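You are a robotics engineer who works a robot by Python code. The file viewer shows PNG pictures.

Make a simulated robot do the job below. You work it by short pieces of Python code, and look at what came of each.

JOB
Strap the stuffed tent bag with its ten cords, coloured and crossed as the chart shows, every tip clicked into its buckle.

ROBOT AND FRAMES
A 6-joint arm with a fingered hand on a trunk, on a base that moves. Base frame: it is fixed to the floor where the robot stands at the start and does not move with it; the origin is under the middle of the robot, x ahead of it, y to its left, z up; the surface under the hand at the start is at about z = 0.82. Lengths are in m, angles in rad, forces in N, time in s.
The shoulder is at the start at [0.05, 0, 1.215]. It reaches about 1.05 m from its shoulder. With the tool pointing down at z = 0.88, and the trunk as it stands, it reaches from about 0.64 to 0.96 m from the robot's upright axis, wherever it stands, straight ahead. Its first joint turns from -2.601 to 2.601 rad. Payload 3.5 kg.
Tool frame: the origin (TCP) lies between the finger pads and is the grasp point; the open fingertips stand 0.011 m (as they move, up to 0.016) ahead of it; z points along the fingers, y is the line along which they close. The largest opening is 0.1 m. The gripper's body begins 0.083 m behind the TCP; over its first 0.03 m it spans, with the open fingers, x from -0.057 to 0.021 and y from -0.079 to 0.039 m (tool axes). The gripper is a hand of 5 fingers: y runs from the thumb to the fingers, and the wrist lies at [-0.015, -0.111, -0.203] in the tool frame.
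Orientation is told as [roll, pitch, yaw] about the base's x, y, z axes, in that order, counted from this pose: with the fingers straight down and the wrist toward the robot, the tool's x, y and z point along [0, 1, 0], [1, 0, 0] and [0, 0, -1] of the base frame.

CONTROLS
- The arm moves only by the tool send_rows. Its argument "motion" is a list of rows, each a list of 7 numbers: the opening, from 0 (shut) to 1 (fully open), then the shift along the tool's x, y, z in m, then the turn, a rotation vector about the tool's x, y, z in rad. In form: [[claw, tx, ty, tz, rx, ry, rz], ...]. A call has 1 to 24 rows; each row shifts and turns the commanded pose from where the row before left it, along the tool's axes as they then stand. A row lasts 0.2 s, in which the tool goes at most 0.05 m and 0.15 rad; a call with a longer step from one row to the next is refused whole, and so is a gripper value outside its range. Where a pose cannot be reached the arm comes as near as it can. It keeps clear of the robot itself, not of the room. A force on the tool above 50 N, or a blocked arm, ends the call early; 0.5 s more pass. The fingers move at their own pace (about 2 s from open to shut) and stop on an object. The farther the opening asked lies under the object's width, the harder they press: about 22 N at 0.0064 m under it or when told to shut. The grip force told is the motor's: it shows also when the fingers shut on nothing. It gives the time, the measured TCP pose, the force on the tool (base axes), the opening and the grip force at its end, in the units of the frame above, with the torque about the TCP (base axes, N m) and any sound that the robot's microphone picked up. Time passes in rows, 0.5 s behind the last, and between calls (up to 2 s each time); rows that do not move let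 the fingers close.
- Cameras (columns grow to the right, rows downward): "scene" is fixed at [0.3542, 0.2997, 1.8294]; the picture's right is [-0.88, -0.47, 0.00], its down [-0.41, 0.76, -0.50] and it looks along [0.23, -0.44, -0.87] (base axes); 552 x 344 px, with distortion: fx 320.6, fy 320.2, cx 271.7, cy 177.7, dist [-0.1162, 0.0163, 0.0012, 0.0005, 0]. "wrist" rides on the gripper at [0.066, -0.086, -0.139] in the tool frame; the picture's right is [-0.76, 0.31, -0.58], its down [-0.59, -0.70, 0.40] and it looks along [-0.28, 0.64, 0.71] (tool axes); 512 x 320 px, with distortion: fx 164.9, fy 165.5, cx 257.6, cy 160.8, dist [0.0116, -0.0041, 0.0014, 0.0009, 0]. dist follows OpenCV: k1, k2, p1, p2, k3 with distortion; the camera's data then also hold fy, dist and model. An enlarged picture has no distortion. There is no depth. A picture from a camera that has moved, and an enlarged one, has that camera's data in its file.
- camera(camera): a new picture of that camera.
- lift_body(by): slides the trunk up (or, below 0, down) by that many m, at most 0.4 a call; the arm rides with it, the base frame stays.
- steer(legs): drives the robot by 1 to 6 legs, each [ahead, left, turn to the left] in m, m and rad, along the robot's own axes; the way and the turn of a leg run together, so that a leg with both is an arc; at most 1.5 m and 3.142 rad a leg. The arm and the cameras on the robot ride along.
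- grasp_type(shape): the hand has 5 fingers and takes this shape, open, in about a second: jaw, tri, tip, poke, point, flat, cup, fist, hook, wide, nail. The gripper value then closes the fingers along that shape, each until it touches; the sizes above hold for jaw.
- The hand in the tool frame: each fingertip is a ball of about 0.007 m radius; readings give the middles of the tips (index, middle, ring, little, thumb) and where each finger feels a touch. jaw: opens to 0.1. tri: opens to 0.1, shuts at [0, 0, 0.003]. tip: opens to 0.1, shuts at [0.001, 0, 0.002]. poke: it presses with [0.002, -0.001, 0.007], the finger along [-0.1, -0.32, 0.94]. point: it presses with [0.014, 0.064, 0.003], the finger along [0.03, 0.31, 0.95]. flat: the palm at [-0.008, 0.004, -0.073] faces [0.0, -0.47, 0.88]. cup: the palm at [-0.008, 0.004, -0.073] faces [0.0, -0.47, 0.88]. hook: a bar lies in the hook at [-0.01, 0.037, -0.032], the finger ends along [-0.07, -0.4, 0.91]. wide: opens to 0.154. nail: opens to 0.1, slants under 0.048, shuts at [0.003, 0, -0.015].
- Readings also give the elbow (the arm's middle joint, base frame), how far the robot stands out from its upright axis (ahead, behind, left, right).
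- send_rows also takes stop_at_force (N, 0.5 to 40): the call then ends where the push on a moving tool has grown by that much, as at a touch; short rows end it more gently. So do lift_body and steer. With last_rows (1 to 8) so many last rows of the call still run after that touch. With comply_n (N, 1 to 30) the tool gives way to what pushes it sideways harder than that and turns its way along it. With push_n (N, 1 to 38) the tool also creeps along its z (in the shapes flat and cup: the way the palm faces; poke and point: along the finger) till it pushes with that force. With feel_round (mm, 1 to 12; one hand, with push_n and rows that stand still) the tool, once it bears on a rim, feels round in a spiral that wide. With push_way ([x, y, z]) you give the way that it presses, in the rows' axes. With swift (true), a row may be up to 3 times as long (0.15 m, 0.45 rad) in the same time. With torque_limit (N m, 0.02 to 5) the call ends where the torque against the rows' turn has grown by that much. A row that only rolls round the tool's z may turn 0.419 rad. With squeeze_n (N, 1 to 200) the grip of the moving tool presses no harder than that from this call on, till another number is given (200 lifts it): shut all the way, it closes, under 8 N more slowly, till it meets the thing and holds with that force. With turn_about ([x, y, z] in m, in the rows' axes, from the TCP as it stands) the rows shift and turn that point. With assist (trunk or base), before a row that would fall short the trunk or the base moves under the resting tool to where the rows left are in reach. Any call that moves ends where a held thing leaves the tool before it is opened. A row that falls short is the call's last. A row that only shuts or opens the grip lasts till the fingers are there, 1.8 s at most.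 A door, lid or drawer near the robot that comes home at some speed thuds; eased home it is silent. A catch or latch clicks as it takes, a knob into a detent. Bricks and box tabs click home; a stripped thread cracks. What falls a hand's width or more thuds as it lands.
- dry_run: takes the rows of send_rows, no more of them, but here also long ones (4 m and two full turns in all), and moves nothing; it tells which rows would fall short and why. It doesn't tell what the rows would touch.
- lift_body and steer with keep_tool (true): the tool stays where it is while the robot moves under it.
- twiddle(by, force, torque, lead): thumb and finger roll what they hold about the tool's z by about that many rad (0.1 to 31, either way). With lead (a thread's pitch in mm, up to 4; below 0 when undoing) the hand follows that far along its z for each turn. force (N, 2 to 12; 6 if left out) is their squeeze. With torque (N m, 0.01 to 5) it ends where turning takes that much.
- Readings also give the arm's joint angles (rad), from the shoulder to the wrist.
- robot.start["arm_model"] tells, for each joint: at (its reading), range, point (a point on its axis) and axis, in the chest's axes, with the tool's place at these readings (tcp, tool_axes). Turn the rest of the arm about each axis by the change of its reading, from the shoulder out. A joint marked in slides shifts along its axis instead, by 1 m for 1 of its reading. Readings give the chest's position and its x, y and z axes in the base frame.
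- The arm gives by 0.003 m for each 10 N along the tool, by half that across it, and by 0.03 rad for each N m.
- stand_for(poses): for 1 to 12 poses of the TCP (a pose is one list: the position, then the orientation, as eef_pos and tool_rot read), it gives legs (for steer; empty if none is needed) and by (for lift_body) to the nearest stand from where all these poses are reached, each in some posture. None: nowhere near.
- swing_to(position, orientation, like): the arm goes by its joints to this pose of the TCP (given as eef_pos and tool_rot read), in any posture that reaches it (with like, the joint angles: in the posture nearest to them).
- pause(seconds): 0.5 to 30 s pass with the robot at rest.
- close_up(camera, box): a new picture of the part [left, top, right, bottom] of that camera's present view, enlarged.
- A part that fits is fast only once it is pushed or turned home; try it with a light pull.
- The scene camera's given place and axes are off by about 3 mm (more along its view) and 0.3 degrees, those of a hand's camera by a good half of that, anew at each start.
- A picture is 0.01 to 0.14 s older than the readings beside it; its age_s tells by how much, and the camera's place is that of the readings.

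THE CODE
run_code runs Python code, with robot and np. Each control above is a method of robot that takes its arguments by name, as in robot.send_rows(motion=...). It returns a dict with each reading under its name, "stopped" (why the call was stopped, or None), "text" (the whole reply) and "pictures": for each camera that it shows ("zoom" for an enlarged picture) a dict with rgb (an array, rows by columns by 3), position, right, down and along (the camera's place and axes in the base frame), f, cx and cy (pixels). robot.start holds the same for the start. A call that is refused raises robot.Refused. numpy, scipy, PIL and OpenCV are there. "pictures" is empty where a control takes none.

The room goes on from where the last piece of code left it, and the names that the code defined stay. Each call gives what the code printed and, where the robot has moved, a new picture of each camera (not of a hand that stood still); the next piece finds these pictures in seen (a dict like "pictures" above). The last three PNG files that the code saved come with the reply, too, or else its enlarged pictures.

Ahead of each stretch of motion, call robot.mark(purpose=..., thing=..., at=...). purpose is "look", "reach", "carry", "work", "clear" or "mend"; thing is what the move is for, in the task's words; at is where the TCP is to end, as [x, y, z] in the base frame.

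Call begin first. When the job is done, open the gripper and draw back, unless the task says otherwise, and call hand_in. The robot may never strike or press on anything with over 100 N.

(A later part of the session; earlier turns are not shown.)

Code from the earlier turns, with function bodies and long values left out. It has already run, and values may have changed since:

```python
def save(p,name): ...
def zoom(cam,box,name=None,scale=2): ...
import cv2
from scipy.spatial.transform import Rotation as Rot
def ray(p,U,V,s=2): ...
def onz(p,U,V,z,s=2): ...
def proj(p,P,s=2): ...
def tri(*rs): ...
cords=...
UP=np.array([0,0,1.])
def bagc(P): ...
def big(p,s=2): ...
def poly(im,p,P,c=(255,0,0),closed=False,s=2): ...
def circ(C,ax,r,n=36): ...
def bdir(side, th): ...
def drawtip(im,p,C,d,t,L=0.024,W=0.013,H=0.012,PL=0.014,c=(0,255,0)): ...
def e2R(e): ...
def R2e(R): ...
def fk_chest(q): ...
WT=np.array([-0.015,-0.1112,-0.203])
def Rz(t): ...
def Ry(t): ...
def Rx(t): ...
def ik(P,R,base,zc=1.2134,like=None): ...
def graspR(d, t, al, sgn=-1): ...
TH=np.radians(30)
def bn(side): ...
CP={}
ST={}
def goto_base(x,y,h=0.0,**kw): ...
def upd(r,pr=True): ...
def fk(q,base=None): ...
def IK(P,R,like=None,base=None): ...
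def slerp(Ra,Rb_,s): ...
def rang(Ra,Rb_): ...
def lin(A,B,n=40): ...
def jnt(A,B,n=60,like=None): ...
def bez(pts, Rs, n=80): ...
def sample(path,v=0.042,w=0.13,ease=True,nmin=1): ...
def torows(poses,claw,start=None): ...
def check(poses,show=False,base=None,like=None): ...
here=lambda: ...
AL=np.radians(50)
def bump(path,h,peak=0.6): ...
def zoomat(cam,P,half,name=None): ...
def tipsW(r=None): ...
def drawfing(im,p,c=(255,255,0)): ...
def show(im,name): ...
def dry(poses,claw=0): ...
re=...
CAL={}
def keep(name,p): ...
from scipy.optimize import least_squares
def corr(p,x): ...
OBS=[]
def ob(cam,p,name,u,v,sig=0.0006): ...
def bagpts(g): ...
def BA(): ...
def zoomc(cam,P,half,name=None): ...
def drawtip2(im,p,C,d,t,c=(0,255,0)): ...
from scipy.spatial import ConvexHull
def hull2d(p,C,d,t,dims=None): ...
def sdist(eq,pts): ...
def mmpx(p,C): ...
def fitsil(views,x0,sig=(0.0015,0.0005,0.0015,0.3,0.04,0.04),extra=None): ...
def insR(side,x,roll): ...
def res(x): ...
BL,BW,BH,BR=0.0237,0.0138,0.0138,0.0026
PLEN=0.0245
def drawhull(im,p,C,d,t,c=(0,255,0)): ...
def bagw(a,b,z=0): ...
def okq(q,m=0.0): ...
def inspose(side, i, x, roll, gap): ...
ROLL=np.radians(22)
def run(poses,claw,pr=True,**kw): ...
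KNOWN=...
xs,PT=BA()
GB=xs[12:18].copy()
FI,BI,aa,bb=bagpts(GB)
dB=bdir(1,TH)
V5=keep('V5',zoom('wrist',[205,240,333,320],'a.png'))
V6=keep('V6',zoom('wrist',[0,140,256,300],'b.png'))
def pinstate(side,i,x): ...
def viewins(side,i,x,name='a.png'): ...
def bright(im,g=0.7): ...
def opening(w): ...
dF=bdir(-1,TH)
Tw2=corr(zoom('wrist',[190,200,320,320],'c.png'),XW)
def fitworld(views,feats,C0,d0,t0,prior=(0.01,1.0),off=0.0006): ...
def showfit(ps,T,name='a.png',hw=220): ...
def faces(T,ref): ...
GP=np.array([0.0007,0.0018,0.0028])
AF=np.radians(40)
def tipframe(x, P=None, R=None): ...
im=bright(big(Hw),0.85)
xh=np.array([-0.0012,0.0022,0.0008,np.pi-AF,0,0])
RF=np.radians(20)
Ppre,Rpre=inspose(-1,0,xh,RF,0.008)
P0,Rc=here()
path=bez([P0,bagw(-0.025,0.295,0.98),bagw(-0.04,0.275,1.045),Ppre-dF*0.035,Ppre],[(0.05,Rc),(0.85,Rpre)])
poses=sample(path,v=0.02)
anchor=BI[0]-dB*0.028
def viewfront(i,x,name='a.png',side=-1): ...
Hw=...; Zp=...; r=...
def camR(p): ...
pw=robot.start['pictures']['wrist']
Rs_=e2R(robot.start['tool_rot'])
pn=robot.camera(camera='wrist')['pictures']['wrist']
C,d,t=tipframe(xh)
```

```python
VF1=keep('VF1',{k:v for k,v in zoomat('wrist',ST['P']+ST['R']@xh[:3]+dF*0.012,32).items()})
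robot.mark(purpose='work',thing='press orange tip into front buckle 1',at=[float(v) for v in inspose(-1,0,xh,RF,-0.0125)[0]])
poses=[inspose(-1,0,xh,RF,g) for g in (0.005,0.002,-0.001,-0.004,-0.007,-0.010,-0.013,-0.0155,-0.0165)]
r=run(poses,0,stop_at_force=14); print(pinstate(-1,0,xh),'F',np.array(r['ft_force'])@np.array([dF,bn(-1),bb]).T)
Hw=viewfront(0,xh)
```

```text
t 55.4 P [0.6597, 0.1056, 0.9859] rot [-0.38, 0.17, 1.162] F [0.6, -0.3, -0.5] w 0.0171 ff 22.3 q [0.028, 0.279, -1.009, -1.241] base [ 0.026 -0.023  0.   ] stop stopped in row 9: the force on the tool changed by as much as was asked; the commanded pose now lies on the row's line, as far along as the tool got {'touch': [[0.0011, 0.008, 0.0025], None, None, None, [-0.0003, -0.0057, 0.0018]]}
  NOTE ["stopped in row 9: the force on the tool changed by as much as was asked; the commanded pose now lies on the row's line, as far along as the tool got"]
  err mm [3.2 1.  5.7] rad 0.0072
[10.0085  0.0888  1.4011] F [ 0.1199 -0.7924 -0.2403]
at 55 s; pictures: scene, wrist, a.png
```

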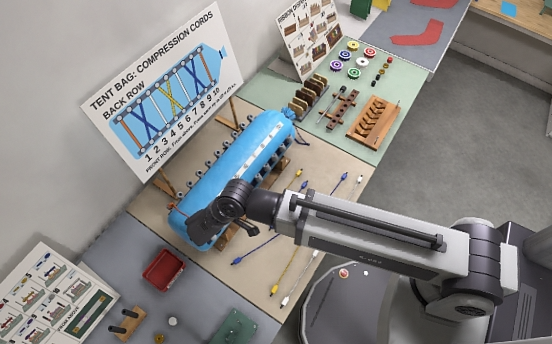

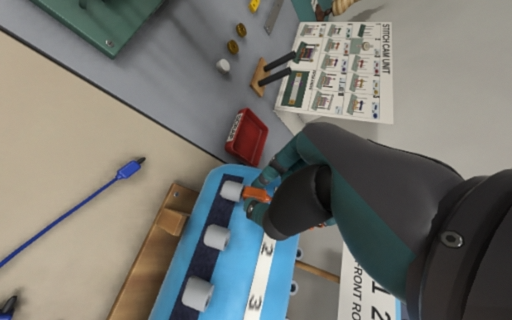

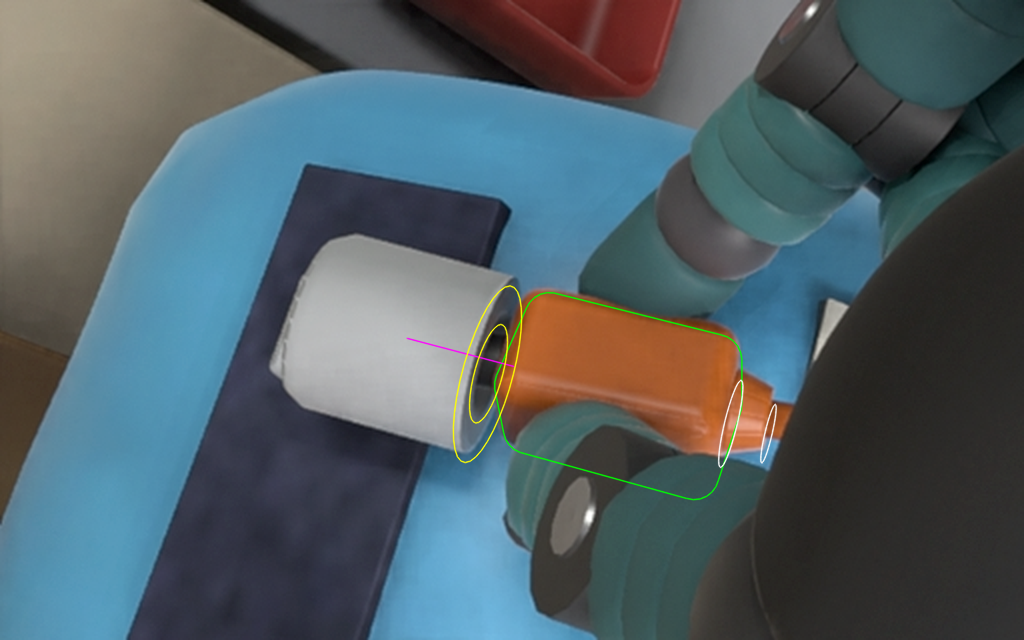

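```python
Bs=zoomc('scene',BI[0]-dB*0.012,9)
im=bright(big(Tw2),0.6)[460:640,480:680]; im=cv2.resize(im,None,fx=3.5,fy=3.5,interpolation=cv2.INTER_CUBIC)
ims=[]
for dep in(0.010,0.0125):
    C=BI[0]+dB*(dep-PLEN); t=Rot.from_rotvec(dB*ROLL).as_matrix()@bn(1)
    im=bright(big(Tw2),0.6); drawhull(im,Tw2,C,dB,t); poly(im,Tw2,circ(BI[0],dB,0.0095),(255,255,0)); ims.append(cv2.resize(im[470:640,490:660],None,fx=2.5,fy=2.5,interpolation=cv2.INTER_CUBIC))
im=bright(big(Bs),0.7); drawhull(im,Bs,C,dB,t); poly(im,Bs,circ(BI[0],dB,0.0095),(255,255,0)); ims.append(im[130:555,340:765])
show(np.hstack(ims),'a.png'); print(r['text'])
```

```text
time_s: 55.4
eef_pos: [0.6597, 0.1056, 0.9859]
tool_rot: [-0.38, 0.17, 1.162]
ft_force: [0.6, -0.3, -0.5]
wrist_torque: [0.03, 0.0, 0.02]
gripper_width: 0.0171
finger_force: 22.3
shape: tip
fingertips: [[0.0008, 0.0118, 0.0028], [-0.0076, -0.016, -0.0496], [-0.0229, -0.0182, -0.0548], [-0.0314, -0.0182, -0.063], [0.0002, -0.011, 0.002]]
touch: [[0.0011, 0.008, 0.0025], -, -, -, [-0.0003, -0.0057, 0.0018]]
joint angles: [-0.164, 1.532, 0.0, 0.028, 0.279, -1.009, -1.241]
elbow: [0.4754, 0.0402, 1.1994]
joints allow a turn about the tool's z of: [0.175, -2.094]
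trunk travel left (down, up): [-0.71, 0.0]
robot x, y, heading: [0.0229, -0.0234, 0.002]
stands out: [0.676, 0.323, 0.31, 0.31]
chest position: [0.0222, -0.0232, 1.2156]
chest axes: [[1.0, 0.0001, 0.0008], [-0.0001, 1.0, -0.0008], [-0.0008, 0.0008, 1.0]]
stopped in row 9: the force on the tool changed by as much as was asked; the commanded pose now lies on the row's line, as far along as the tool got
at 55 s; pictures: a.png
```

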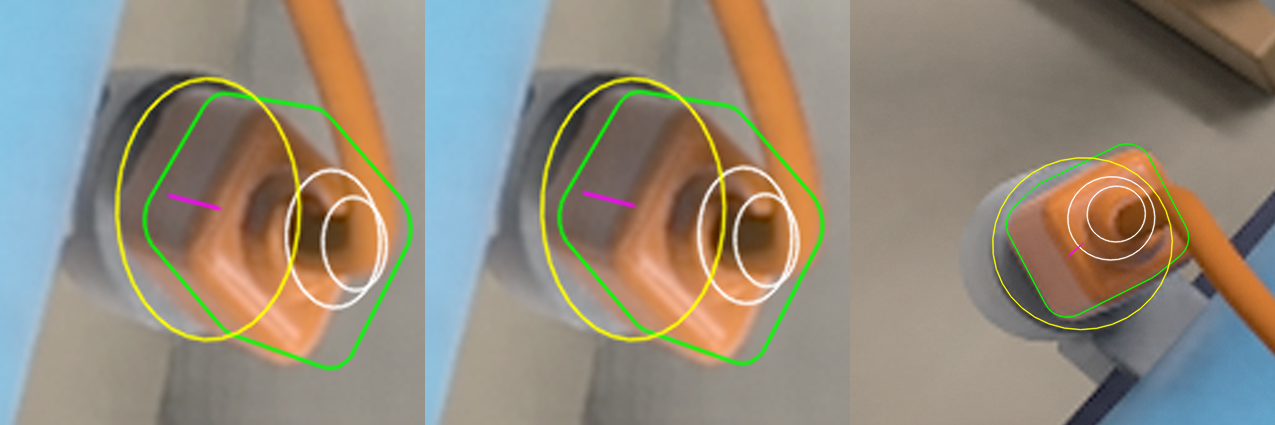

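```python
P0,Rc=here()
poses=[(P0+dF*s,Rc) for s in(0.003,0.005,0.007,0.0085,0.0085,0.0085)]
r=run(poses,0,stop_at_force=24); print(pinstate(-1,0,xh),'F',np.array(r['ft_force'])@np.array([dF,bn(-1),bb]).T,r.get('mean force'))
Hw=viewfront(0,xh)
```

```text
t 56.8 P [0.6587, 0.1039, 0.9823] rot [-0.387, 0.166, 1.158] F [6.1, -0.4, 13.8] w 0.0172 ff 21.6 q [0.024, 0.283, -0.995, -1.244] base [ 0.025 -0.024  0.   ] stop None {'touch': [[0.0014, 0.0072, 0.002], None, None, None, [-0.001, -0.0054, 0.0017]], 'heard': 'snap'}
  NOTE ['heard: snap']
  err mm [ 3.2 -2.1  3.8] rad 0.0085
[13.5188 -1.1827 -0.3226] F [-15.0062   1.6086   0.1944] [6.96, -0.56, 13.15]
at 57 s; pictures: scene, wrist, a.png
```

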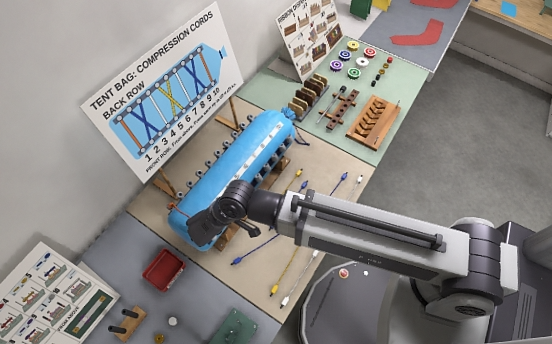

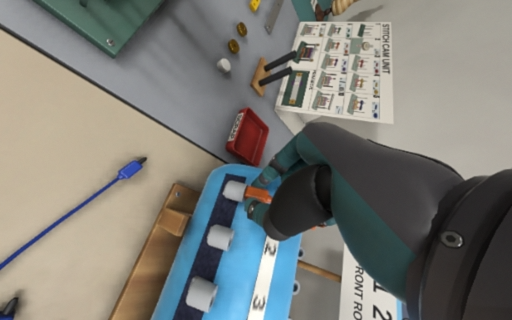

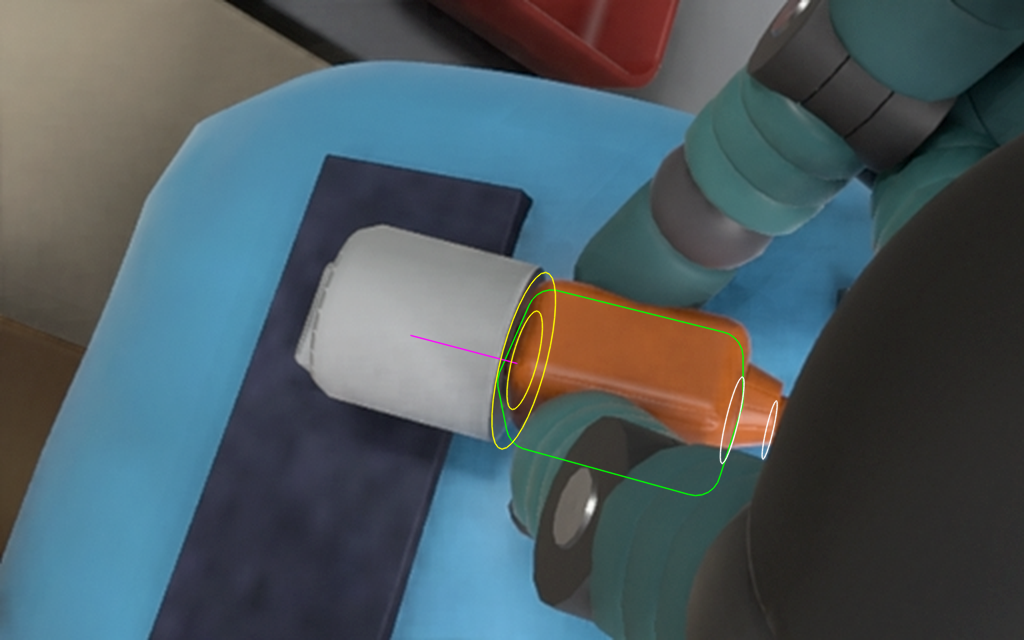

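```python
P0,Rc=here()
r=run([(P0-dF*s,Rc) for s in(0.004,0.008,0.0105,0.0105,0.0105)],0); print(pinstate(-1,0,xh),'F',np.array(r['mean force'])@np.array([dF,bn(-1),bb]).T)
robot.mark(purpose='clear',thing='orange tip in front buckle 1',at=[float(v) for v in ST['P']-ST['R'][:,2]*0.04])
r=upd(robot.send_rows(motion=[[0.27,0,0,0,0,0,0]]))
# calibration with per-pose noise
ob('w',VF1,'f0',349,295,0.0004); ob('w',V5,'b1',438,128,0.0003); ob('w',V6,'f0',388,200,0.0004); ob('w',V6,'f1',217,413,0.0004)
def BA():
    names=sorted({o[2] for o in OBS if not re.fullmatch(r'[bf]\d',o[2])})
    X0=[tri(*[ray(o[1],*o[3]) for o in OBS if o[2]==n])[0] for n in names]
    gk=sorted({tuple(np.round(o[1]['position'],4)) for o in OBS if o[0]=='w'}); n0=18+3*len(names)
    x0=np.r_[np.zeros(12),GB,np.ravel(X0),np.zeros(6*len(gk))]
    def res(x):
        Fq,Bq,_,_=bagpts(x[12:18]); out=[]
        for cam,p,n,uv,sig in OBS:
            P=(Bq if n[0]=='b' else Fq)[int(n[1])] if re.fullmatch(r'[bf]\d',n) else x[18+3*names.index(n):][:3]
            q=corr(p,x[:6]+x[n0+6*gk.index(tuple(np.round(p['position'],4))):][:6] if cam=='w' else x[6:12]); dep=(P-q['position'])@q['along']
            out+=list((proj(q,P)-uv)/2/q['f']*dep/sig)
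        out+=list(x[:3]/0.0013)+list(x[3:6]/0.0025)+list(x[6:9]/0.003)+list(x[9:12]/0.005)+list((x[n0:].reshape(-1,6)/([0.0007]*3+[0.0017]*3)).ravel())
        return np.array(out)
    s=least_squares(res,x0,x_scale=0.001,loss='soft_l1',f_scale=1.5); cov=np.linalg.inv(s.jac.T@s.jac); sd=np.sqrt(np.diag(cov))
    print('rms',np.sqrt(np.mean(s.fun**2)),'\nw',s.x[:6],sd[:6],'\ns',s.x[6:12],sd[6:12],'\nbag',s.x[12:18],sd[12:18])
    return s.x,{n:s.x[18+3*i:][:3] for i,n in enumerate(names)}
xs2,PT2=BA(); print(GB,{k:v for k,v in PT2.items() if k in('B3R','Y2R','O1R','W2R','B1R')})
```

```text
t 57.9 P [0.6599, 0.1037, 0.9859] rot [-0.376, 0.172, 1.165] F [-3.3, -0.6, -3.6] w 0.0171 ff 22.1 q [0.028, 0.281, -1.012, -1.246] base [ 0.025 -0.023  0.   ] stop None {'touch': [[0.0009, 0.0071, 0.0022], None, None, None, [0.002, -0.0062, 0.0021]]}
  err mm [-4.   0.3 -5.5] rad 0.0134
[ 9.8289 -0.1356 -0.5095] F [ 4.9896  0.5622 -1.4665]
t 59.8 P [0.6598, 0.1037, 0.986] rot [-0.38, 0.169, 1.161] F [0.4, -0.1, 0.1] w 0.0245 ff 0.0 q [0.028, 0.281, -1.009, -1.246] base [ 0.025 -0.023  0.   ] stop None {}
rms 0.5294676595895842 
w [-0.0016 -0.001   0.0013  0.0022 -0.001  -0.0009] [0.001  0.0009 0.0007 0.0016 0.0014 0.0013] 
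s [-0.0012 -0.0021 -0.0001 -0.0008  0.001   0.0007] [0.0022 0.002  0.0015 0.0018 0.0021 0.0016] 
bag [ 0.7109 -0.1095  0.9716 -0.1007  0.0782  0.046 ] [0.0011 0.0009 0.0009 0.0015 0.0002 0.0001]
[ 0.7126 -0.1073  0.9726 -0.0973  0.0784  0.046 ] {'B1R': array([ 0.5068, -0.2625,  0.8272]), 'B3R': array([ 0.4805, -0.0794,  0.8268]), 'O1R': array([ 0.449 , -0.3989,  0.8273]), 'W2R': array([ 0.37  , -0.0533,  0.8271]), 'Y2R': array([ 0.4282, -0.0804,  0.8272])}
at 60 s; pictures: scene, wrist
```

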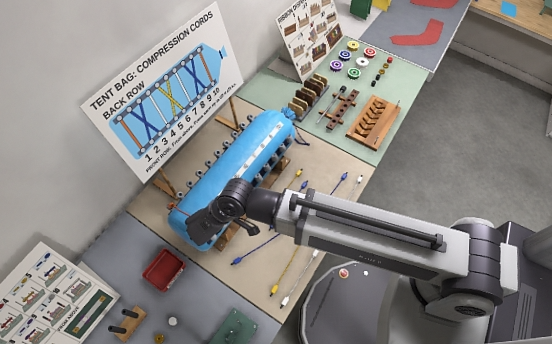

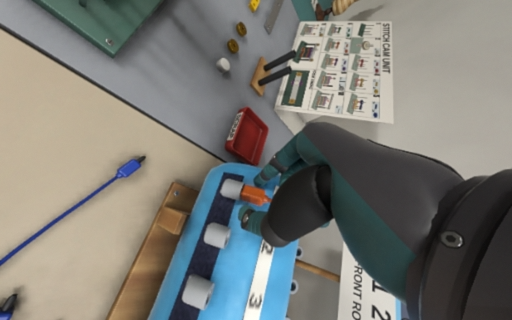

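```python
XW=(xs[:6]+xs2[:6])/2; XS=(xs[6:12]+xs2[6:12])/2; GB=(xs[12:18]+xs2[12:18])/2; FI,BI,aa,bb=bagpts(GB); O=GB[:3].copy(); dB=bdir(1,TH); dF=bdir(-1,TH); ZT=0.828
from scipy import ndimage as ndi
def masks(im,col):
    hsv=cv2.cvtColor(cv2.GaussianBlur(im,(0,0),1.2),cv2.COLOR_RGB2HSV_FULL).astype(float); H=hsv[...,0]*360/256; S=hsv[...,1]/255; V=hsv[...,2]/255
    m={'blue':(H>219)&(H<245)&(S>0.36)&(V>0.13),'orange':(H>9)&(H<32)&(S>0.4)&(V>0.15),'yellow':(H>36)&(H<60)&(S>0.48)&(V>0.15),'white':(S<0.09)&(V>0.62)}[col]
    hand=((H>150)&(H<197)&(S>0.15))|(V<0.3)
    return m,hand&~m
def outline(p,col,T,grow=0.004):
    im=big(p); m,hand=masks(im,col); C,d,t=T; mp=mmpx(p,C)
    q,_=hull2d(p,C,d,t,(BL+2*grow,BW+2*grow,BH+2*grow,BR)); reg=np.zeros(m.shape,np.uint8); cv2.fillConvexPoly(reg,np.round(q).astype(np.int32),1)
    mm=ndi.binary_fill_holes(m&(reg>0)).astype(np.uint8); k=int(0.0016/mp)*2+1
    mm=cv2.morphologyEx(mm,cv2.MORPH_OPEN,cv2.getStructuringElement(cv2.MORPH_ELLIPSE,(k,k)))
    lab,n=ndi.label(mm)
    if n==0: return np.zeros((0,2)),np.zeros(0,bool)
    mm=(lab==1+np.argmax(ndi.sum(mm,lab,range(1,n+1)))).astype(np.uint8)
    c=max(cv2.findContours(mm,cv2.RETR_EXTERNAL,cv2.CHAIN_APPROX_NONE)[0],key=len)[:,0]; c=c[::max(1,len(c)//70)]
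    rad=max(4,int(0.0009/mp)); ker=np.ones((2*rad+1,)*2,np.float32)/(2*rad+1)**2
    hd=cv2.filter2D(hand.astype(np.float32),-1,ker); ex=cv2.filter2D((m&(mm==0)).astype(np.float32),-1,ker); inner=cv2.erode(reg,np.ones((5,5),np.uint8))
    keepm=(ex[c[:,1],c[:,0]]<0.12)&(inner[c[:,1],c[:,0]]>0); c=c[keepm]
    return c.astype(float),hd[c[:,1],c[:,0]]>0.17
def sd_all(p,T,pts):
    C,d,t=T; _,eq=hull2d(p,C,d,t); s1=sdist(eq,pts)
    q=proj(p,np.vstack([circ(C-d*0.0118,d,0.0046,12)[:-1],circ(C-d*0.016,d,0.003,12)[:-1],circ(C-d*0.021,d,0.002,12)[:-1]])); s2=sdist(ConvexHull(q).equations,pts)
    return s1,s2
def autofit(views,col,pose,x0,sig,off=0.0006,rounds=3,grow=0.005,manual=None,quiet=False):
    n=len(views); x=np.r_[x0,np.zeros(2*n)]; k=len(x0); x0=np.array(x0,float); sig=np.array(sig)
    for it in range(rounds):
        D=[outline(p,col,pose(x[:k]),grow if it==0 else 0.003) if manual is None or manual[i] is None else (np.array(manual[i],float),np.zeros(len(manual[i]),bool)) for i,p in enumerate(views)]
        def res(x):
            T=pose(x[:k]); out=[]
            for i,(p,(pts,hd)) in enumerate(zip(views,D)):
                if len(pts)==0: continue
                m=mmpx(p,T[0]); s1,s2=sd_all(p,T,pts+x[k+2*i:k+2*i+2]/m); s=np.minimum(s1,s2)*m
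                s=np.where(hd,np.maximum(s,0),s)*np.where(s2<s1,0.4,1); out+=list(s/0.00035)
            return np.r_[out,(x[:k]-x0)/sig*1.5,x[k:]/off*1.5]
        s=least_squares(res,x,x_scale=np.r_[np.minimum(sig,np.where(sig>0.015,0.05,0.001)),[1e-3]*2*n],loss='soft_l1',max_nfev=40); x=s.x
    if not quiet: print('fit rms',np.sqrt(np.mean(s.fun**2)).round(2),'pts',[(len(a),int(b.sum())) for a,b in D],'off',(x[k:]*1000).round(1))
    ST['D']=D; return x[:k]
def showfit(ps,T,name='a.png',hw=200,D=None,extra=None):
    ims=[]
    for i,p in enumerate(ps):
        im=bright(big(p),0.8); drawhull(im,p,*T)
        if extra: extra(im,p)
        if D:
            for (u,v),h in zip(*D[i]): cv2.circle(im,(int(u),int(v)),2,(255,0,0) if h else (255,255,255),-1)
        u,v=proj(p,T[0]).astype(int); im=cv2.copyMakeBorder(im,hw,hw,hw,hw,cv2.BORDER_CONSTANT); ims.append(im[v:v+2*hw,u:u+2*hw])
    show(np.hstack(ims),name)
def tablepose(x): return np.array([x[0],x[1],ZT]),np.array([np.cos(x[2]),np.sin(x[2]),0]),UP
def fittable(col,C,d,cams=('scene',),name='a.png'):
    vs=[zoomc(c,C,9 if c=='scene' else 22) for c in cams]
    x=autofit(vs,col,tablepose,[C[0],C[1],np.arctan2(d[1],d[0])],[0.01,0.01,0.3]); T=tablepose(x)
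    if name: showfit(vs,T,name,D=ST['D'])
    print(T[0],T[1]); return T
def guess(k,e='R'):
    P=CP[k]; t_,c_=(P[0],P[1]) if e=='R' else (P[3],P[2]); return np.r_[c_[:2]+[0.002,0.0005],ZT],(t_-c_)/np.linalg.norm(t_-c_)
print(guess('B3')); TB3=fittable('blue',*guess('B3'))
```

```text
(array([ 0.4933, -0.0585,  0.828 ]), array([-0.5165, -0.8563,  0.    ]))
fit rms 0.0 pts [(0, 0)] off [0. 0.]
[ 0.4933 -0.0585  0.828 ] [-0.5165 -0.8563  0.    ]
at 60 s; pictures: a.png
```

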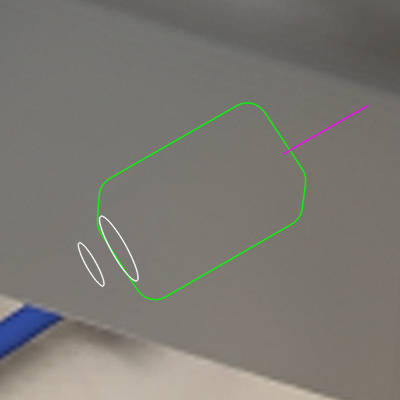

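```python
COL={'Y':'yellow','B':'blue','O':'orange','W':'white'}; TT={}; ims=[]
for k in ['B3','B1','B2','Y1','Y2','W1','W2']:
    p=corr(cords[k][0],XS); C,d=guess(k)
    x=autofit([p],COL[k[0]],tablepose,[C[0],C[1],np.arctan2(d[1],d[0])],[0.01,0.01,0.3],off=1e-5); TT[k]=tablepose(x); print(k,TT[k][0],TT[k][1],np.degrees(x[2]-np.arctan2(d[1],d[0])).round(1))
    im=big(p); u,v=proj(p,TT[k][0]).astype(int); q=dict(p); 
    crop=cv2.resize(im[v-50:v+50,u-50:u+50],None,fx=2,fy=2,interpolation=cv2.INTER_CUBIC); q['cx']=p['cx']-(u-50)/2; q['cy']=p['cy']-(v-50)/2
    h,_=hull2d(q,*TT[k]); cv2.polylines(crop,[np.round((h*2+0.5)*16).astype(np.int32)],True,(0,255,0),1,cv2.LINE_AA,4); poly(crop,q,[TT[k][0]+TT[k][1]*s for s in(-0.02,PLEN)],(255,0,255),s=4); ims.append(crop)
show(np.hstack(ims),'a.png')
```

```text
fit rms 1.12 pts [(119, 51)] off [ 0. -0.]
B3 [ 0.4925 -0.0577  0.828 ] [-0.4451 -0.8955  0.    ] 4.7
fit rms 1.05 pts [(73, 24)] off [ 0. -0.]
B1 [ 0.5109 -0.238   0.828 ] [-0.0516 -0.9987  0.    ] 5.0
fit rms 1.52 pts [(72, 20)] off [ 0. -0.]
B2 [ 0.3976 -0.3385  0.828 ] [-0.0862 -0.9963  0.    ] 3.1
fit rms 1.07 pts [(73, 10)] off [ 0. -0.]
Y1 [ 0.5502 -0.274   0.828 ] [-0.1169 -0.9931  0.    ] 2.6
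fit rms 0.91 pts [(64, 5)] off [ 0. -0.]
Y2 [ 0.43   -0.0567  0.828 ] [-0.0202 -0.9998  0.    ] -0.7
fit rms 5.66 pts [(128, 9)] off [ 0. -0.]
W1 [ 0.3426 -0.3528  0.828 ] [-0.0294 -0.9996  0.    ] 3.0
fit rms 4.23 pts [(117, 7)] off [ 0. -0.]
W2 [ 0.3733 -0.0294  0.828 ] [-0.0753 -0.9972  0.    ] 1.7
at 60 s; pictures: a.png
```

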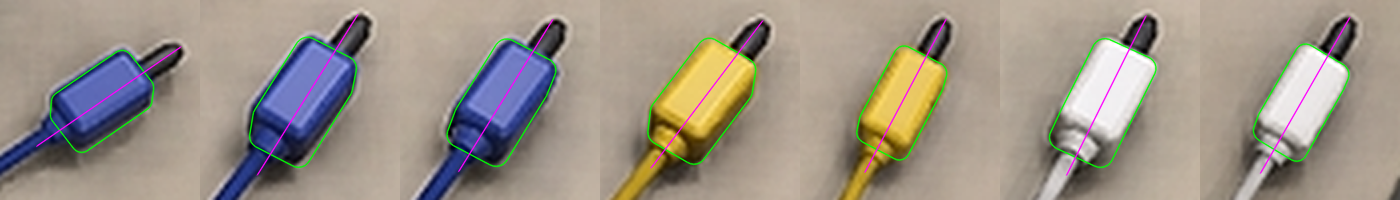

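```python
for k in TT:
    C=TT[k][0]; e=np.r_[CP[k][0][:2]+[0.002,0.0005],ZT]-C; d=e/np.linalg.norm(e)+guess(k)[1]; TT[k]=(C,d/np.linalg.norm(d),UP); print(k,TT[k][:2])
HS=np.array([(0,0.024,0.003,0.007),(0.003,0.031,-0.025,0.01),(0.008,0.028,-0.07,0.014),(0,-0.025,0.003,0.007),(0,-0.038,-0.018,0.01),(0.003,-0.048,-0.05,0.016),(0.005,-0.055,-0.085,0.02),
(-0.012,0.022,-0.035,0.011),(-0.028,0.02,-0.04,0.011),(-0.045,0.016,-0.05,0.011),(-0.02,-0.012,-0.042,0.012),(-0.04,0.01,-0.085,0.02),(0,0.005,-0.09,0.022),(-0.018,-0.025,-0.105,0.036),(-0.015,-0.06,-0.135,0.036),(-0.015,-0.085,-0.168,0.04),(-0.015,-0.111,-0.203,0.06),(0.069,-0.092,-0.146,0.025)])
HN='itip imid iknuck ttip tIP tmid tbase mid ring little curl palm1 palm2 palm3 flange fore wrist cam b1 b2 b3 b4 b5 b6'.split()
def spheres(P,R,base=None):
    base=ST['base'] if base is None else base
    S=P+HS[:,:3]@R.T; W=P+R@WT; sh=np.array([base[0]+0.048*np.cos(base[2]),base[1]+0.048*np.sin(base[2]),ST['zc']]); u=(sh-W)/np.linalg.norm(sh-W)
    return np.vstack([S,[W+u*s for s in(0.06,0.12,0.18,0.24,0.32,0.4)]]),np.r_[HS[:,3],0.045,0.06,0.06,0.06,0.062,0.062]
def segd(Q,A,B):
    A=np.array(A);B=np.array(B); t=np.clip((Q-A)@(B-A)/((B-A)@(B-A)),0,1); return np.linalg.norm(Q-A-t[:,None]*(B-A),axis=1)
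def clear(P,R,base=None):
    S,rad=spheres(P,R,base); Q=bagc(S); D={}
    D['table']=Q[:,2]-0.8213
    rr=np.hypot(Q[:,0],Q[:,2]-0.918); e=np.maximum(np.abs(Q[:,1]-0.0)-0.225,0); D['bag']=np.hypot(np.maximum(rr-0.045,0),e)-0.035
    D['neck']=segd(Q,(0,-0.24,0.915),(0,-0.31,0.915))-0.04
    D['buckle']=np.min([segd(Q,(s*0.081,0.207-0.046*i,0.968),(s*0.086,0.207-0.046*i,0.958))-0.011 for s in(-1,1) for i in range(10)],0)
    nrm=np.array([-0.966,0,0.259]); up=np.array([0.259,0,0.966]); rel=Q-[0.172,0,1.012]; v=rel@up
    D['chart']=np.sqrt((rel@nrm)**2+np.maximum(np.maximum(-v,v-0.31),0)**2+np.maximum(np.maximum(Q[:,1]-0.207,-0.298-Q[:,1]),0)**2)
    D['leg']=np.min([segd(Q,(0.16,b_,0.83),(0.18,b_,1.02))-0.006 for b_ in(0.135,-0.225)],0)
    D['tray']=np.sqrt(np.maximum(np.maximum(-0.02-Q[:,0],Q[:,0]-0.075),0)**2+np.maximum(np.maximum(0.295-Q[:,1],Q[:,1]-0.42),0)**2+np.maximum(Q[:,2]-0.86,0)**2)
    return {k:(float((v-rad).min()),HN[int((v-rad).argmin())]) for k,v in D.items()}
def clearance(poses,base=None,lim=0.03):
    best={}
    for i,(P,R) in enumerate(poses):
        for k,(v,n) in clear(P,R,base).items():
            if k not in best or v<best[k][0]: best[k]=(v,n,i)
    print('clear',{k:(round(v*1000),n,i) for k,(v,n,i) in best.items() if v<lim}); return min(v[0] for v in best.values())
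print('tray',[bagc(onz(corr(Zb0:=zoom('scene',[120,215,250,320]),XS),u,v,0.855)) for u,v in[(440,213),(572,312),(430,498),(289,388)]])
p=corr(zoom('scene',[160,150,330,270]),XS); im=big(p)
for S_,r_ in zip(*spheres(*here())): poly(im,p,circ(S_,S_-p['position'],r_),(0,255,0))
for b_ in(0.225,0.1,-0.1): poly(im,p,circ(bagw(0,b_,0.918),bb,0.08),(255,0,0))
show(im,'a.png')
```

```text
B3 (array([ 0.4925, -0.0577,  0.828 ]), array([-0.4964, -0.8681,  0.    ]))
B1 (array([ 0.5109, -0.238 ,  0.828 ]), array([-0.1251, -0.9921,  0.    ]))
B2 (array([ 0.3976, -0.3385,  0.828 ]), array([-0.139 , -0.9903,  0.    ]))
Y1 (array([ 0.5502, -0.274 ,  0.828 ]), array([-0.1531, -0.9882,  0.    ]))
Y2 (array([ 0.43  , -0.0567,  0.828 ]), array([-0.0078, -1.    ,  0.    ]))
W1 (array([ 0.3426, -0.3528,  0.828 ]), array([-0.0765, -0.9971,  0.    ]))
W2 (array([ 0.3733, -0.0294,  0.828 ]), array([-0.093 , -0.9957,  0.    ]))
tray [array([0.0569, 0.305 , 0.855 ]), array([-0.0319,  0.3057,  0.855 ]), array([-0.0346,  0.4087,  0.855 ]), array([0.0575, 0.4093, 0.855 ])]
at 60 s; pictures: a.png
```

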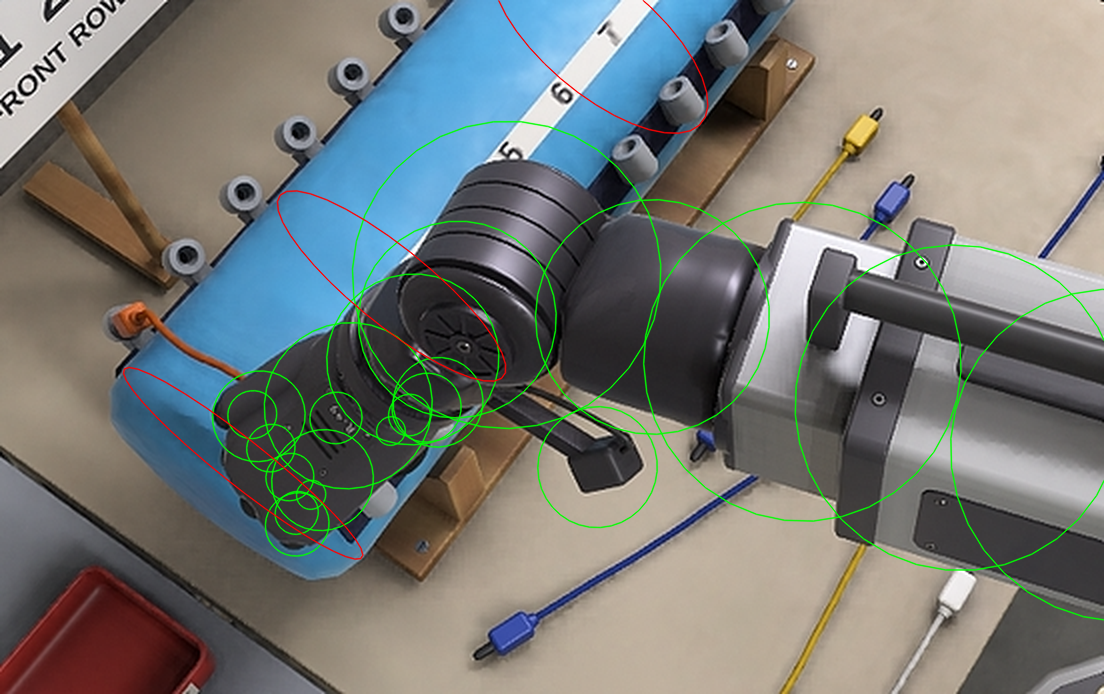

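```python
HS[16,3]=0.053; HS[17,3]=0.022
def smooth(path,k=7):
    # rounds the corners of a dense path, ends kept
    P=np.array([p[0] for p in path]); Rs=Rot.from_matrix([p[1] for p in path]); n=len(path); out=[]
    for i in range(n):
        h=min(k,i,n-1-i); out.append((P[i-h:i+h+1].mean(0),Rs[i-h:i+h+1].mean().as_matrix()))
    return out
def dense(path): return [path[0]]+sample(path,v=0.005,w=0.02,ease=False)
def run(poses,claw,pr=True,free=True,**kw):
    start=ST.get('cmd') or here(); rows=torows(poses,claw,start); short=False
    for i in range(0,len(rows),24):
        r=upd(robot.send_rows(motion=rows[i:i+24],**kw),False)
        extra=[l[:150] for l in r['text'].split('\n') if l.split(':')[0] not in KNOWN]
        if r['stopped'] or any('reach' in l for l in extra): short=True; break
    G=poses[-1]; e=ST['P']-G[0]; Fm=np.array(r.get('mean force',r['ft_force']))
    if pr: print('t',r['time_s'],'P',bagc(ST['P']),'F',Fm,'ff',r['finger_force'],'q',ST['q'][3:],'err',(e*1000).round(1),round(rang(ST['R'],G[1]),3),'touch',[t is not None for t in r.get('touch',[])],extra)
    if short or (free and np.linalg.norm(e)>0.005): ST['cmd']=here()
    elif free and np.linalg.norm(Fm)<2.5:
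        ST['cmd']=(G[0]+0.4*e,slerp(G[1],ST['R'],0.4)); ST['P'],ST['R']=ST['cmd'][0].copy(),ST['cmd'][1].copy()
    else: ST['cmd']=G
    ST['short']=short; return r
def grip(c):
    cmd=ST.get('cmd') or here(); return run([cmd],c)
def drive(bt):
    bx,by,bh=ST['base']; d=Rz(-bh)[:2,:2]@(np.array(bt[:2])-[bx,by])
    r=upd(robot.steer(legs=[[float(d[0]),float(d[1]),0.0]]),False); ST['cmd']=here()
    print('t',r['time_s'],'base',bagc(np.r_[ST['base'][:2],0])[:2],'P',bagc(ST['P']),'stop',r['stopped'],[l[:150] for l in r['text'].split('\n') if l.split(':')[0] not in KNOWN]); return r
def mark(purpose,thing,P): robot.mark(purpose=purpose,thing=thing,at=[round(float(v),4) for v in P])
def safe(poses,lim=0.0):
    a=check(poses); c=clearance(poses); t=dry(poses[:24])
    if 'every' not in t: print(t)
    return a and c>lim and 'every' in t
def pickpose(T,al=AL):
    C,d,_=T; R=graspR(d,UP,al); return np.r_[C[:2],0.8288]-R@GP,R
ST['cmd']=here()
Pg,Rg=pickpose(TT['B3']); bt=np.r_[bagw(-0.70,0.115-0.19)[:2],0]; sh=np.r_[bt[:2]-ST['base'][:2],0]; print(sh,IK(Pg,Rg,base=bt))
P0,Rc=here(); A=(P0-Rc[:,2]*0.035-aa*0.005,Rc); Hh=(Pg+[0,0,0.04]-sh,Rg)
path=smooth(dense(lin((P0,Rc),A,8)+jnt(A,Hh)[1:]),5); poses=sample(path,v=0.035,w=0.14)
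print(safe(poses,-0.01)); print(np.array([bagc(p[0]) for p in poses]))
```

```text
[-0.0176 -0.0905  0.    ] [-0.5262  1.1022  0.      0.0543 -0.9764 -1.5414  1.0029]
n 17 bad [] min [ 1.171  0.015 -0.976 -1.58  -1.222] max [ 1.574  0.037  0.271 -1.034  0.946] maxstep 0.15
clear {'bag': (18, 'itip', 0), 'buckle': (4, 'little', 4)}
True
[[-0.0799  0.2101  1.0005]
 [-0.1013  0.2114  0.9987]
 [-0.1162  0.2063  0.9778]
 [-0.1307  0.2002  0.9592]
 [-0.1445  0.1935  0.9426]
 [-0.1574  0.1863  0.9281]
 [-0.1692  0.1788  0.9155]
 [-0.1797  0.1713  0.9047]
 [-0.1889  0.1637  0.8955]
 [-0.1967  0.1564  0.888 ]
 [-0.2031  0.1493  0.8819]
 [-0.208   0.1427  0.8772]
 [-0.2116  0.1366  0.8738]
 [-0.214   0.1312  0.8717]
 [-0.2152  0.1266  0.8709]
 [-0.2155  0.1239  0.8709]
 [-0.2155  0.1229  0.8711]]
at 60 s; pictures: scene, wrist
```

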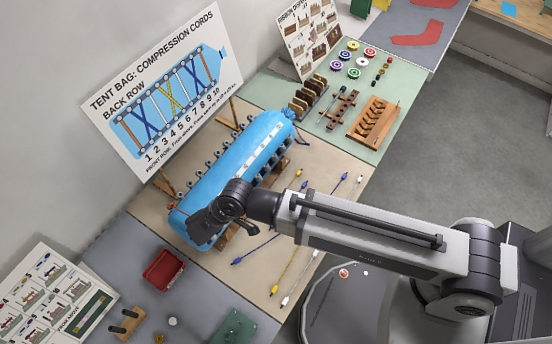

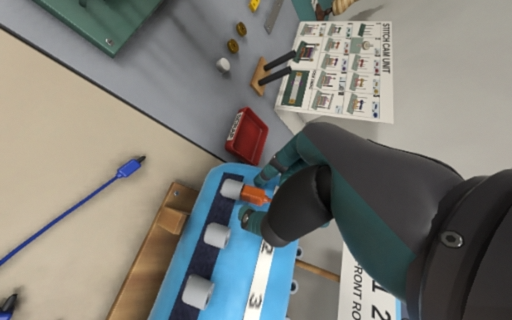

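```python
DONE=[(0,0)]; HALF=[]   # (front, back) indices of fitted cords
_clear0=clear
def cordpts(f,b):
    from scipy.special import comb
    A=FI[f]-dF*0.028; B=BI[b]-dB*0.028; c=np.array([A,A-dF*0.04,B-dB*0.04,B])
    return np.array([sum(comb(3,i)*s**i*(1-s)**(3-i)*c[i] for i in range(4)) for s in np.linspace(0,1,25)])
def clear(P,R,base=None):
    D=_clear0(P,R,base); S,rad=spheres(P,R,base)
    bl=[(FI[f],dF) for f,b in DONE]+[(BI[b],dB) for f,b in DONE]+[(BI[b],dB) for b in HALF]
    v=np.min([segd(S,M-d*0.006,M-d*0.019) for M,d in bl],0)-0.009-rad; D['blocks']=(float(v.min()),HN[int(v.argmin())])
    cp=np.vstack([cordpts(*x) for x in DONE]); v=np.linalg.norm(S[:,None]-cp[None],axis=2).min(1)-0.002-rad; D['cords']=(float(v.min()),HN[int(v.argmin())])
    return D
def jarc(A,B,h=0.0,k=1.0,n=60,ds=0.0):
    qa=IK(*A); qb=IK(*B,like=qa); out=[]
    for s in np.linspace(0,1,n):
        q=qa+(qb-qa)*s; w=np.sin(np.pi*s**k); q[1]+=h*w; q[3]+=ds*w; out.append(fk(q))
    ea=A[0]-out[0][0]; eb=B[0]-out[-1][0]
    out=[(P+ea*(1-s)+eb*s,R) for (P,R),s in zip(out,np.linspace(0,1,n))]; out[0]=A; out[-1]=B; return out
def to_hover(Hh,h=0.14,k=0.75,ret=0.035):
    P0,Rc=ST['cmd']; A=(P0-Rc[:,2]*ret,Rc)
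    return sample(smooth(dense(lin((P0,Rc),A,8)+jarc(A,Hh,h,k)[1:]),5),v=0.035,w=0.14)
poses=to_hover(Hh); ok=safe(poses,-0.002); clearance(poses[2:]); print(np.array([bagc(p[0]) for p in poses])[::2])
if ok:
    mark('reach','blue cord for front 2 to back 3',Pg)
    r=run(poses,[0.27,0.27]+[0.33]*(len(poses)-2)); 
    if not ST['short']: drive(bt)
    Hw=zoomc('wrist',TT['B3'][0],22); showfit([Hw],TT['B3'])
    Zp=zoomc('scene',bagw(0,0.2,1.0),26,'b.png')
```

```text
n 16 bad [] min [ 1.171  0.019 -0.976 -1.58  -1.221] max [ 1.629  0.037  0.271 -1.036  0.946] maxstep 0.18
clear {'bag': (17, 'itip', 0), 'buckle': (15, 'imid', 7), 'blocks': (10, 'itip', 0), 'cords': (17, 'itip', 0)}
clear {'buckle': (15, 'imid', 5), 'blocks': (18, 'itip', 2), 'cords': (27, 'itip', 1)}
[[-0.0778  0.2104  1.0017]
 [-0.0971  0.2115  1.0254]
 [-0.1174  0.2027  1.0068]
 [-0.1388  0.1908  0.9794]
 [-0.1606  0.1761  0.9483]
 [-0.1818  0.1589  0.9177]
 [-0.2006  0.1404  0.8911]
 [-0.2136  0.1253  0.8736]]
t 63.5 P [-0.2146  0.1224  0.8717] F [-0.6 -1.3 -0.8] ff 0.1 q [ 0.038 -0.977 -1.58   0.935] err [ 0.9 -0.6  0.6] 0.011 touch [] []
t 65.0 base [-0.7007 -0.0747] P [-0.2242  0.0314  0.8725] stop None []
at 65 s; pictures: scene, wrist, a.png, b.png
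```

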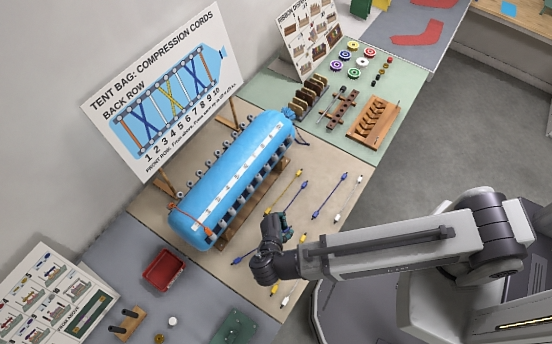

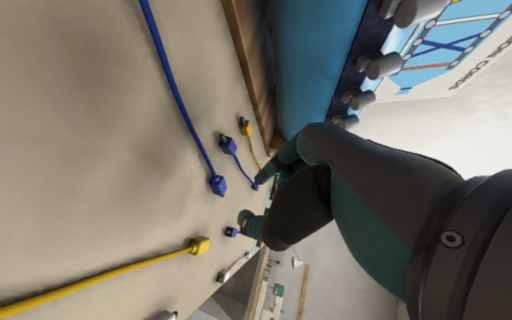

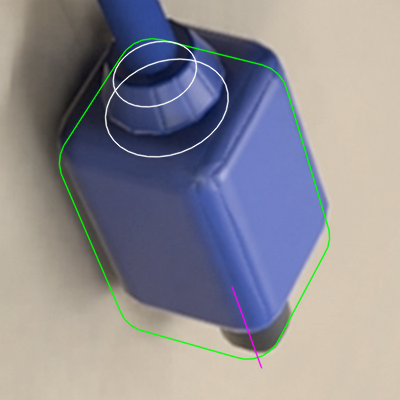

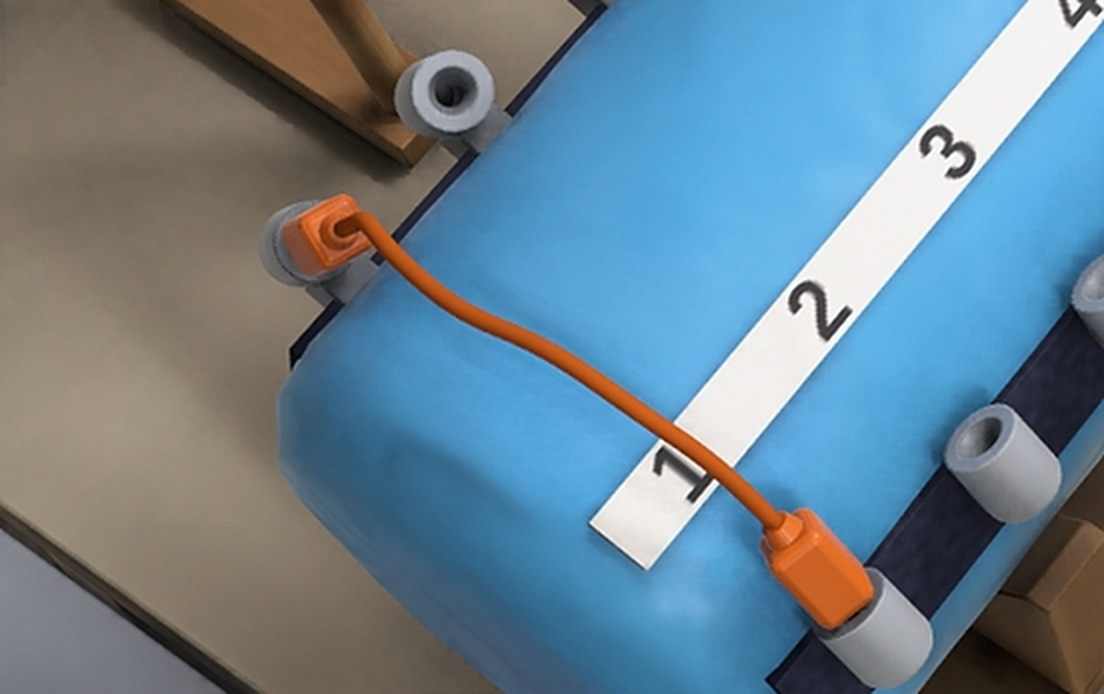

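```python
def descend_close(Pg,Rg,op=0.31):
    P0,Rc=ST['cmd']; poses=[(P0+(Pg-P0)*s,slerp(Rc,Rg,min(1,1.5*s))) for s in(0.3,0.65,0.88,0.97,1,1)]
    r=run(poses+[(Pg,Rg)],[op]*6+[0],free=False); return r
C,d,_=TT['B3']; TB3=(C+np.array([0.0008,0.0006,0]),d,UP); Pg,Rg=pickpose(TB3)
r=descend_close(Pg,Rg); print(r.get('touch'))
XB=np.array([0.0013,0.0022,0.0018,np.radians(45),0,0])
def carry_path(Pcar,Rcar):
    P0,Rc=ST['cmd']; A=(P0+[0.002,0,0.03],Rc)
    return sample(smooth(dense(lin((P0,Rc),A,8)+jarc(A,(Pcar,Rcar),0.10,0.8)[1:]),4),v=0.035,w=0.135)
Ppre,Rpre=inspose(1,2,XB,ROLL,0.009); Pcar=bagw(-0.07,0.06,1.115)
poses=carry_path(Pcar,Rpre); ok=safe(poses,-0.002); print(np.array([bagc(p[0]) for p in poses])[::2])
```

```text
t 68.9 P [-0.2239  0.0314  0.8312] F [0.09 0.15 0.39] ff 10.6 q [ 0.058 -0.972 -1.545  0.998] err [-0.5 -0.3  0.1] 0.004 touch [True, False, False, False, True] []
[[0.0001, 0.0134, 0.0036], None, None, None, [0.0005, -0.002, 0.0027]]
n 21 bad [18, 19, 20] min [ 1.132  0.048 -0.975 -1.656 -1.123] max [ 1.678  0.129  0.884 -1.554  0.975] maxstep 0.12
clear {'table': (18, 'itip', 0), 'buckle': (7, 'iknuck', 8)}
would fall short: row 21 (row 21: the arm would meet the robot's body; short by 0.006 m and 0.035 rad; the last pose is in reach with the trunk moved by -0.25 m; with assist the robot looks for a place from which the rows are in reach)
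[[-0.2221  0.0321  0.848 ]
 [-0.2107  0.042   0.8796]
 [-0.2003  0.0528  0.8985]
 [-0.1882  0.0631  0.92  ]
 [-0.1742  0.0717  0.9438]
 [-0.1582  0.0775  0.9696]
 [-0.1405  0.0801  0.9973]
 [-0.1213  0.0792  1.0272]
 [-0.101   0.0745  1.0598]
 [-0.0802  0.0658  1.0958]
 [-0.07    0.06    1.115 ]]
at 69 s; pictures: scene, wrist
```

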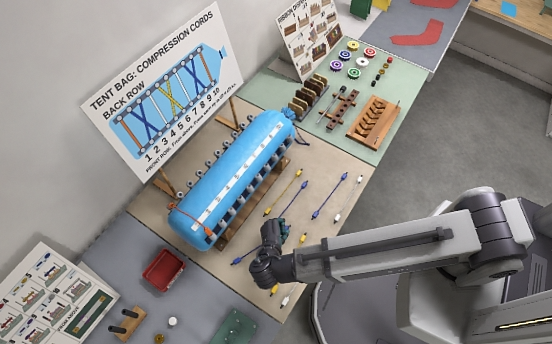

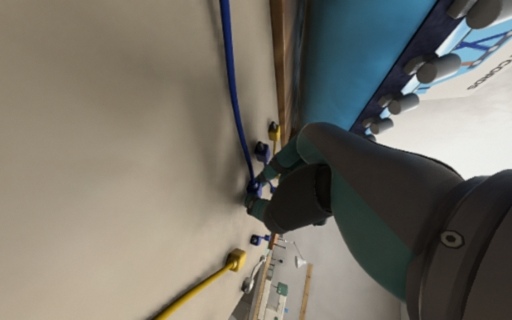

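```python
def toolpose(p):   # tool pose that belongs to an (uncorrected or corrected) wrist picture
    return p['toolP'],p['toolR']
MP=np.array([0.0655,-0.0855,-0.139]); MR=Rot.from_rotvec([-0.655,0.7947,2.4247]).as_matrix()
def zoomc(cam,P,half,name=None):
    p=zoomat(cam,P,half,name)
    if cam=='wrist':
        U,_,Vt=np.linalg.svd(camR(p)); R=U@Vt@MR.T; p=dict(p); p['toolR']=R; p['toolP']=p['position']-R@MP
    return corr(p,XW if cam=='wrist' else XS)
def handview(half=30,ahead=0.0,x=None):
    # wrist picture re-anchored to the filtered tool pose
    Pc=ST['P']+ST['R']@[0,0.002,0.002]
    if x is not None: Pc=Pc+tipframe(x)[1]*ahead
    p=zoomat('wrist',Pc,half); p=dict(p); p['position']=ST['P']+ST['R']@MP; Rc=ST['R']@MR; p['right'],p['down'],p['along']=Rc.T
    return corr(p,XW)
Hw=handview(); showfit([Hw],tipframe(np.array([0.001,0.0022,0.0025,AL,0,0])))
def carry_path(Pcar,Rcar,a_hold=None):
    P0,Rc=ST['cmd']; J=jarc((P0,Rc),(Pcar,Rcar),n=80); q0=bagc(P0); q1=bagc(Pcar); a_hold=max(q0[0],-0.21) if a_hold is None else a_hold
    Bz=bez([P0,P0+[0,0,0.10],bagw(a_hold,(q0[1]+q1[1])/2+0.03,1.06),bagw(a_hold+0.02,q1[1],q1[2]+0.005),Pcar],[(0,Rc)],n=80)
    ss=np.clip((np.linspace(0,1,80)-0.06)/0.86,0,1)
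    return sample(smooth(dense([(Bz[i][0],J[int(round(ss[i]*79))][1]) for i in range(80)]),3),v=0.04,w=0.14)
Rcar=Rot.from_rotvec(-bb*np.radians(8)).as_matrix()@Rpre
poses=carry_path(Pcar,Rcar); ok=safe(poses,-0.002); print(np.array([bagc(p[0]) for p in poses])[::2])
```

```text
n 22 bad [] min [ 1.137  0.045 -0.971 -1.797 -1.226] max [ 1.729  0.106  0.888 -1.558  0.968] maxstep 0.15
clear {'table': (20, 'itip', 0)}
[[-0.2232  0.0324  0.8505]
 [-0.2215  0.0366  0.8953]
 [-0.2186  0.0423  0.9346]
 [-0.2138  0.0484  0.9734]
 [-0.2066  0.0541  1.0099]
 [-0.1968  0.0583  1.0417]
 [-0.1843  0.0608  1.0673]
 [-0.1684  0.0619  1.0871]
 [-0.1485  0.0618  1.1015]
 [-0.1243  0.061   1.1106]
 [-0.0816  0.0601  1.1151]]
at 69 s; pictures: scene, wrist, a.png
```

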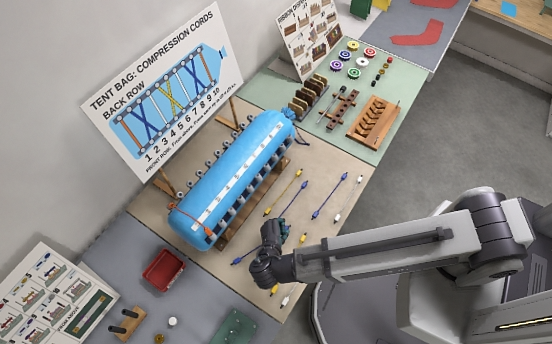

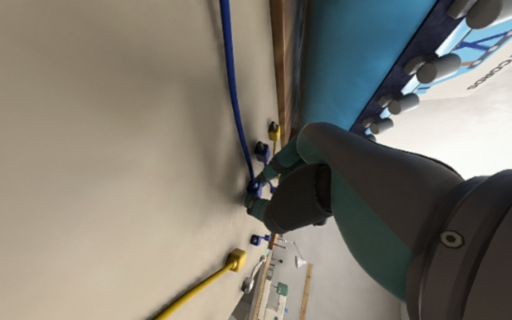

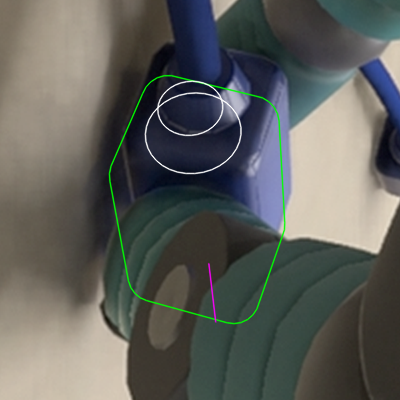

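```python
mark('carry','blue cord, first tip to back buckle 3',Ppre)
r=run(poses,0); print(r.get('touch'))
def infit(col,x0,scene=True,name='a.png',sig=(0.0015,0.002,0.0015,0.2,0.05,0.04),ahead=0.0,extra=None):
    vs=[handview(30,ahead,x0)]+([zoomc('scene',tipframe(x0)[0],11)] if scene else [])
    x=autofit(vs,col,tipframe,x0,sig); print('in hand',(x[:3]*1000).round(1),np.degrees(x[3:]).round(1))
    showfit(vs,tipframe(x),name,D=ST['D'],extra=extra); return x
xh=infit('blue',XB+[0,0.002,0,0,0,0])
Zp=zoomc('scene',ST['P']+[-0.05,0.02,-0.05],36,'b.png'); Wp=corr(zoom('wrist',[120,120,296,230],'c.png'),XW)
```

```text
t 73.7 P [-0.0689  0.0601  1.1132] F [0.1 0.8 0.1] ff 21.3 q [ 0.106  0.888 -1.569 -1.227] err [ 1.1 -0.  -1.8] 0.001 touch [True, False, False, False, True] []
[[0.0012, 0.014, 0.0034], None, None, None, [0.0015, 0.0008, 0.0022]]
fit rms 1.8 pts [(58, 23), (69, 42)] off [-0.5  0.2 -0.9 -0.2]
in hand [4.1 6.5 1.3] [45.   0.   0.1]
at 78 s; pictures: scene, wrist, a.png, b.png, c.png
```

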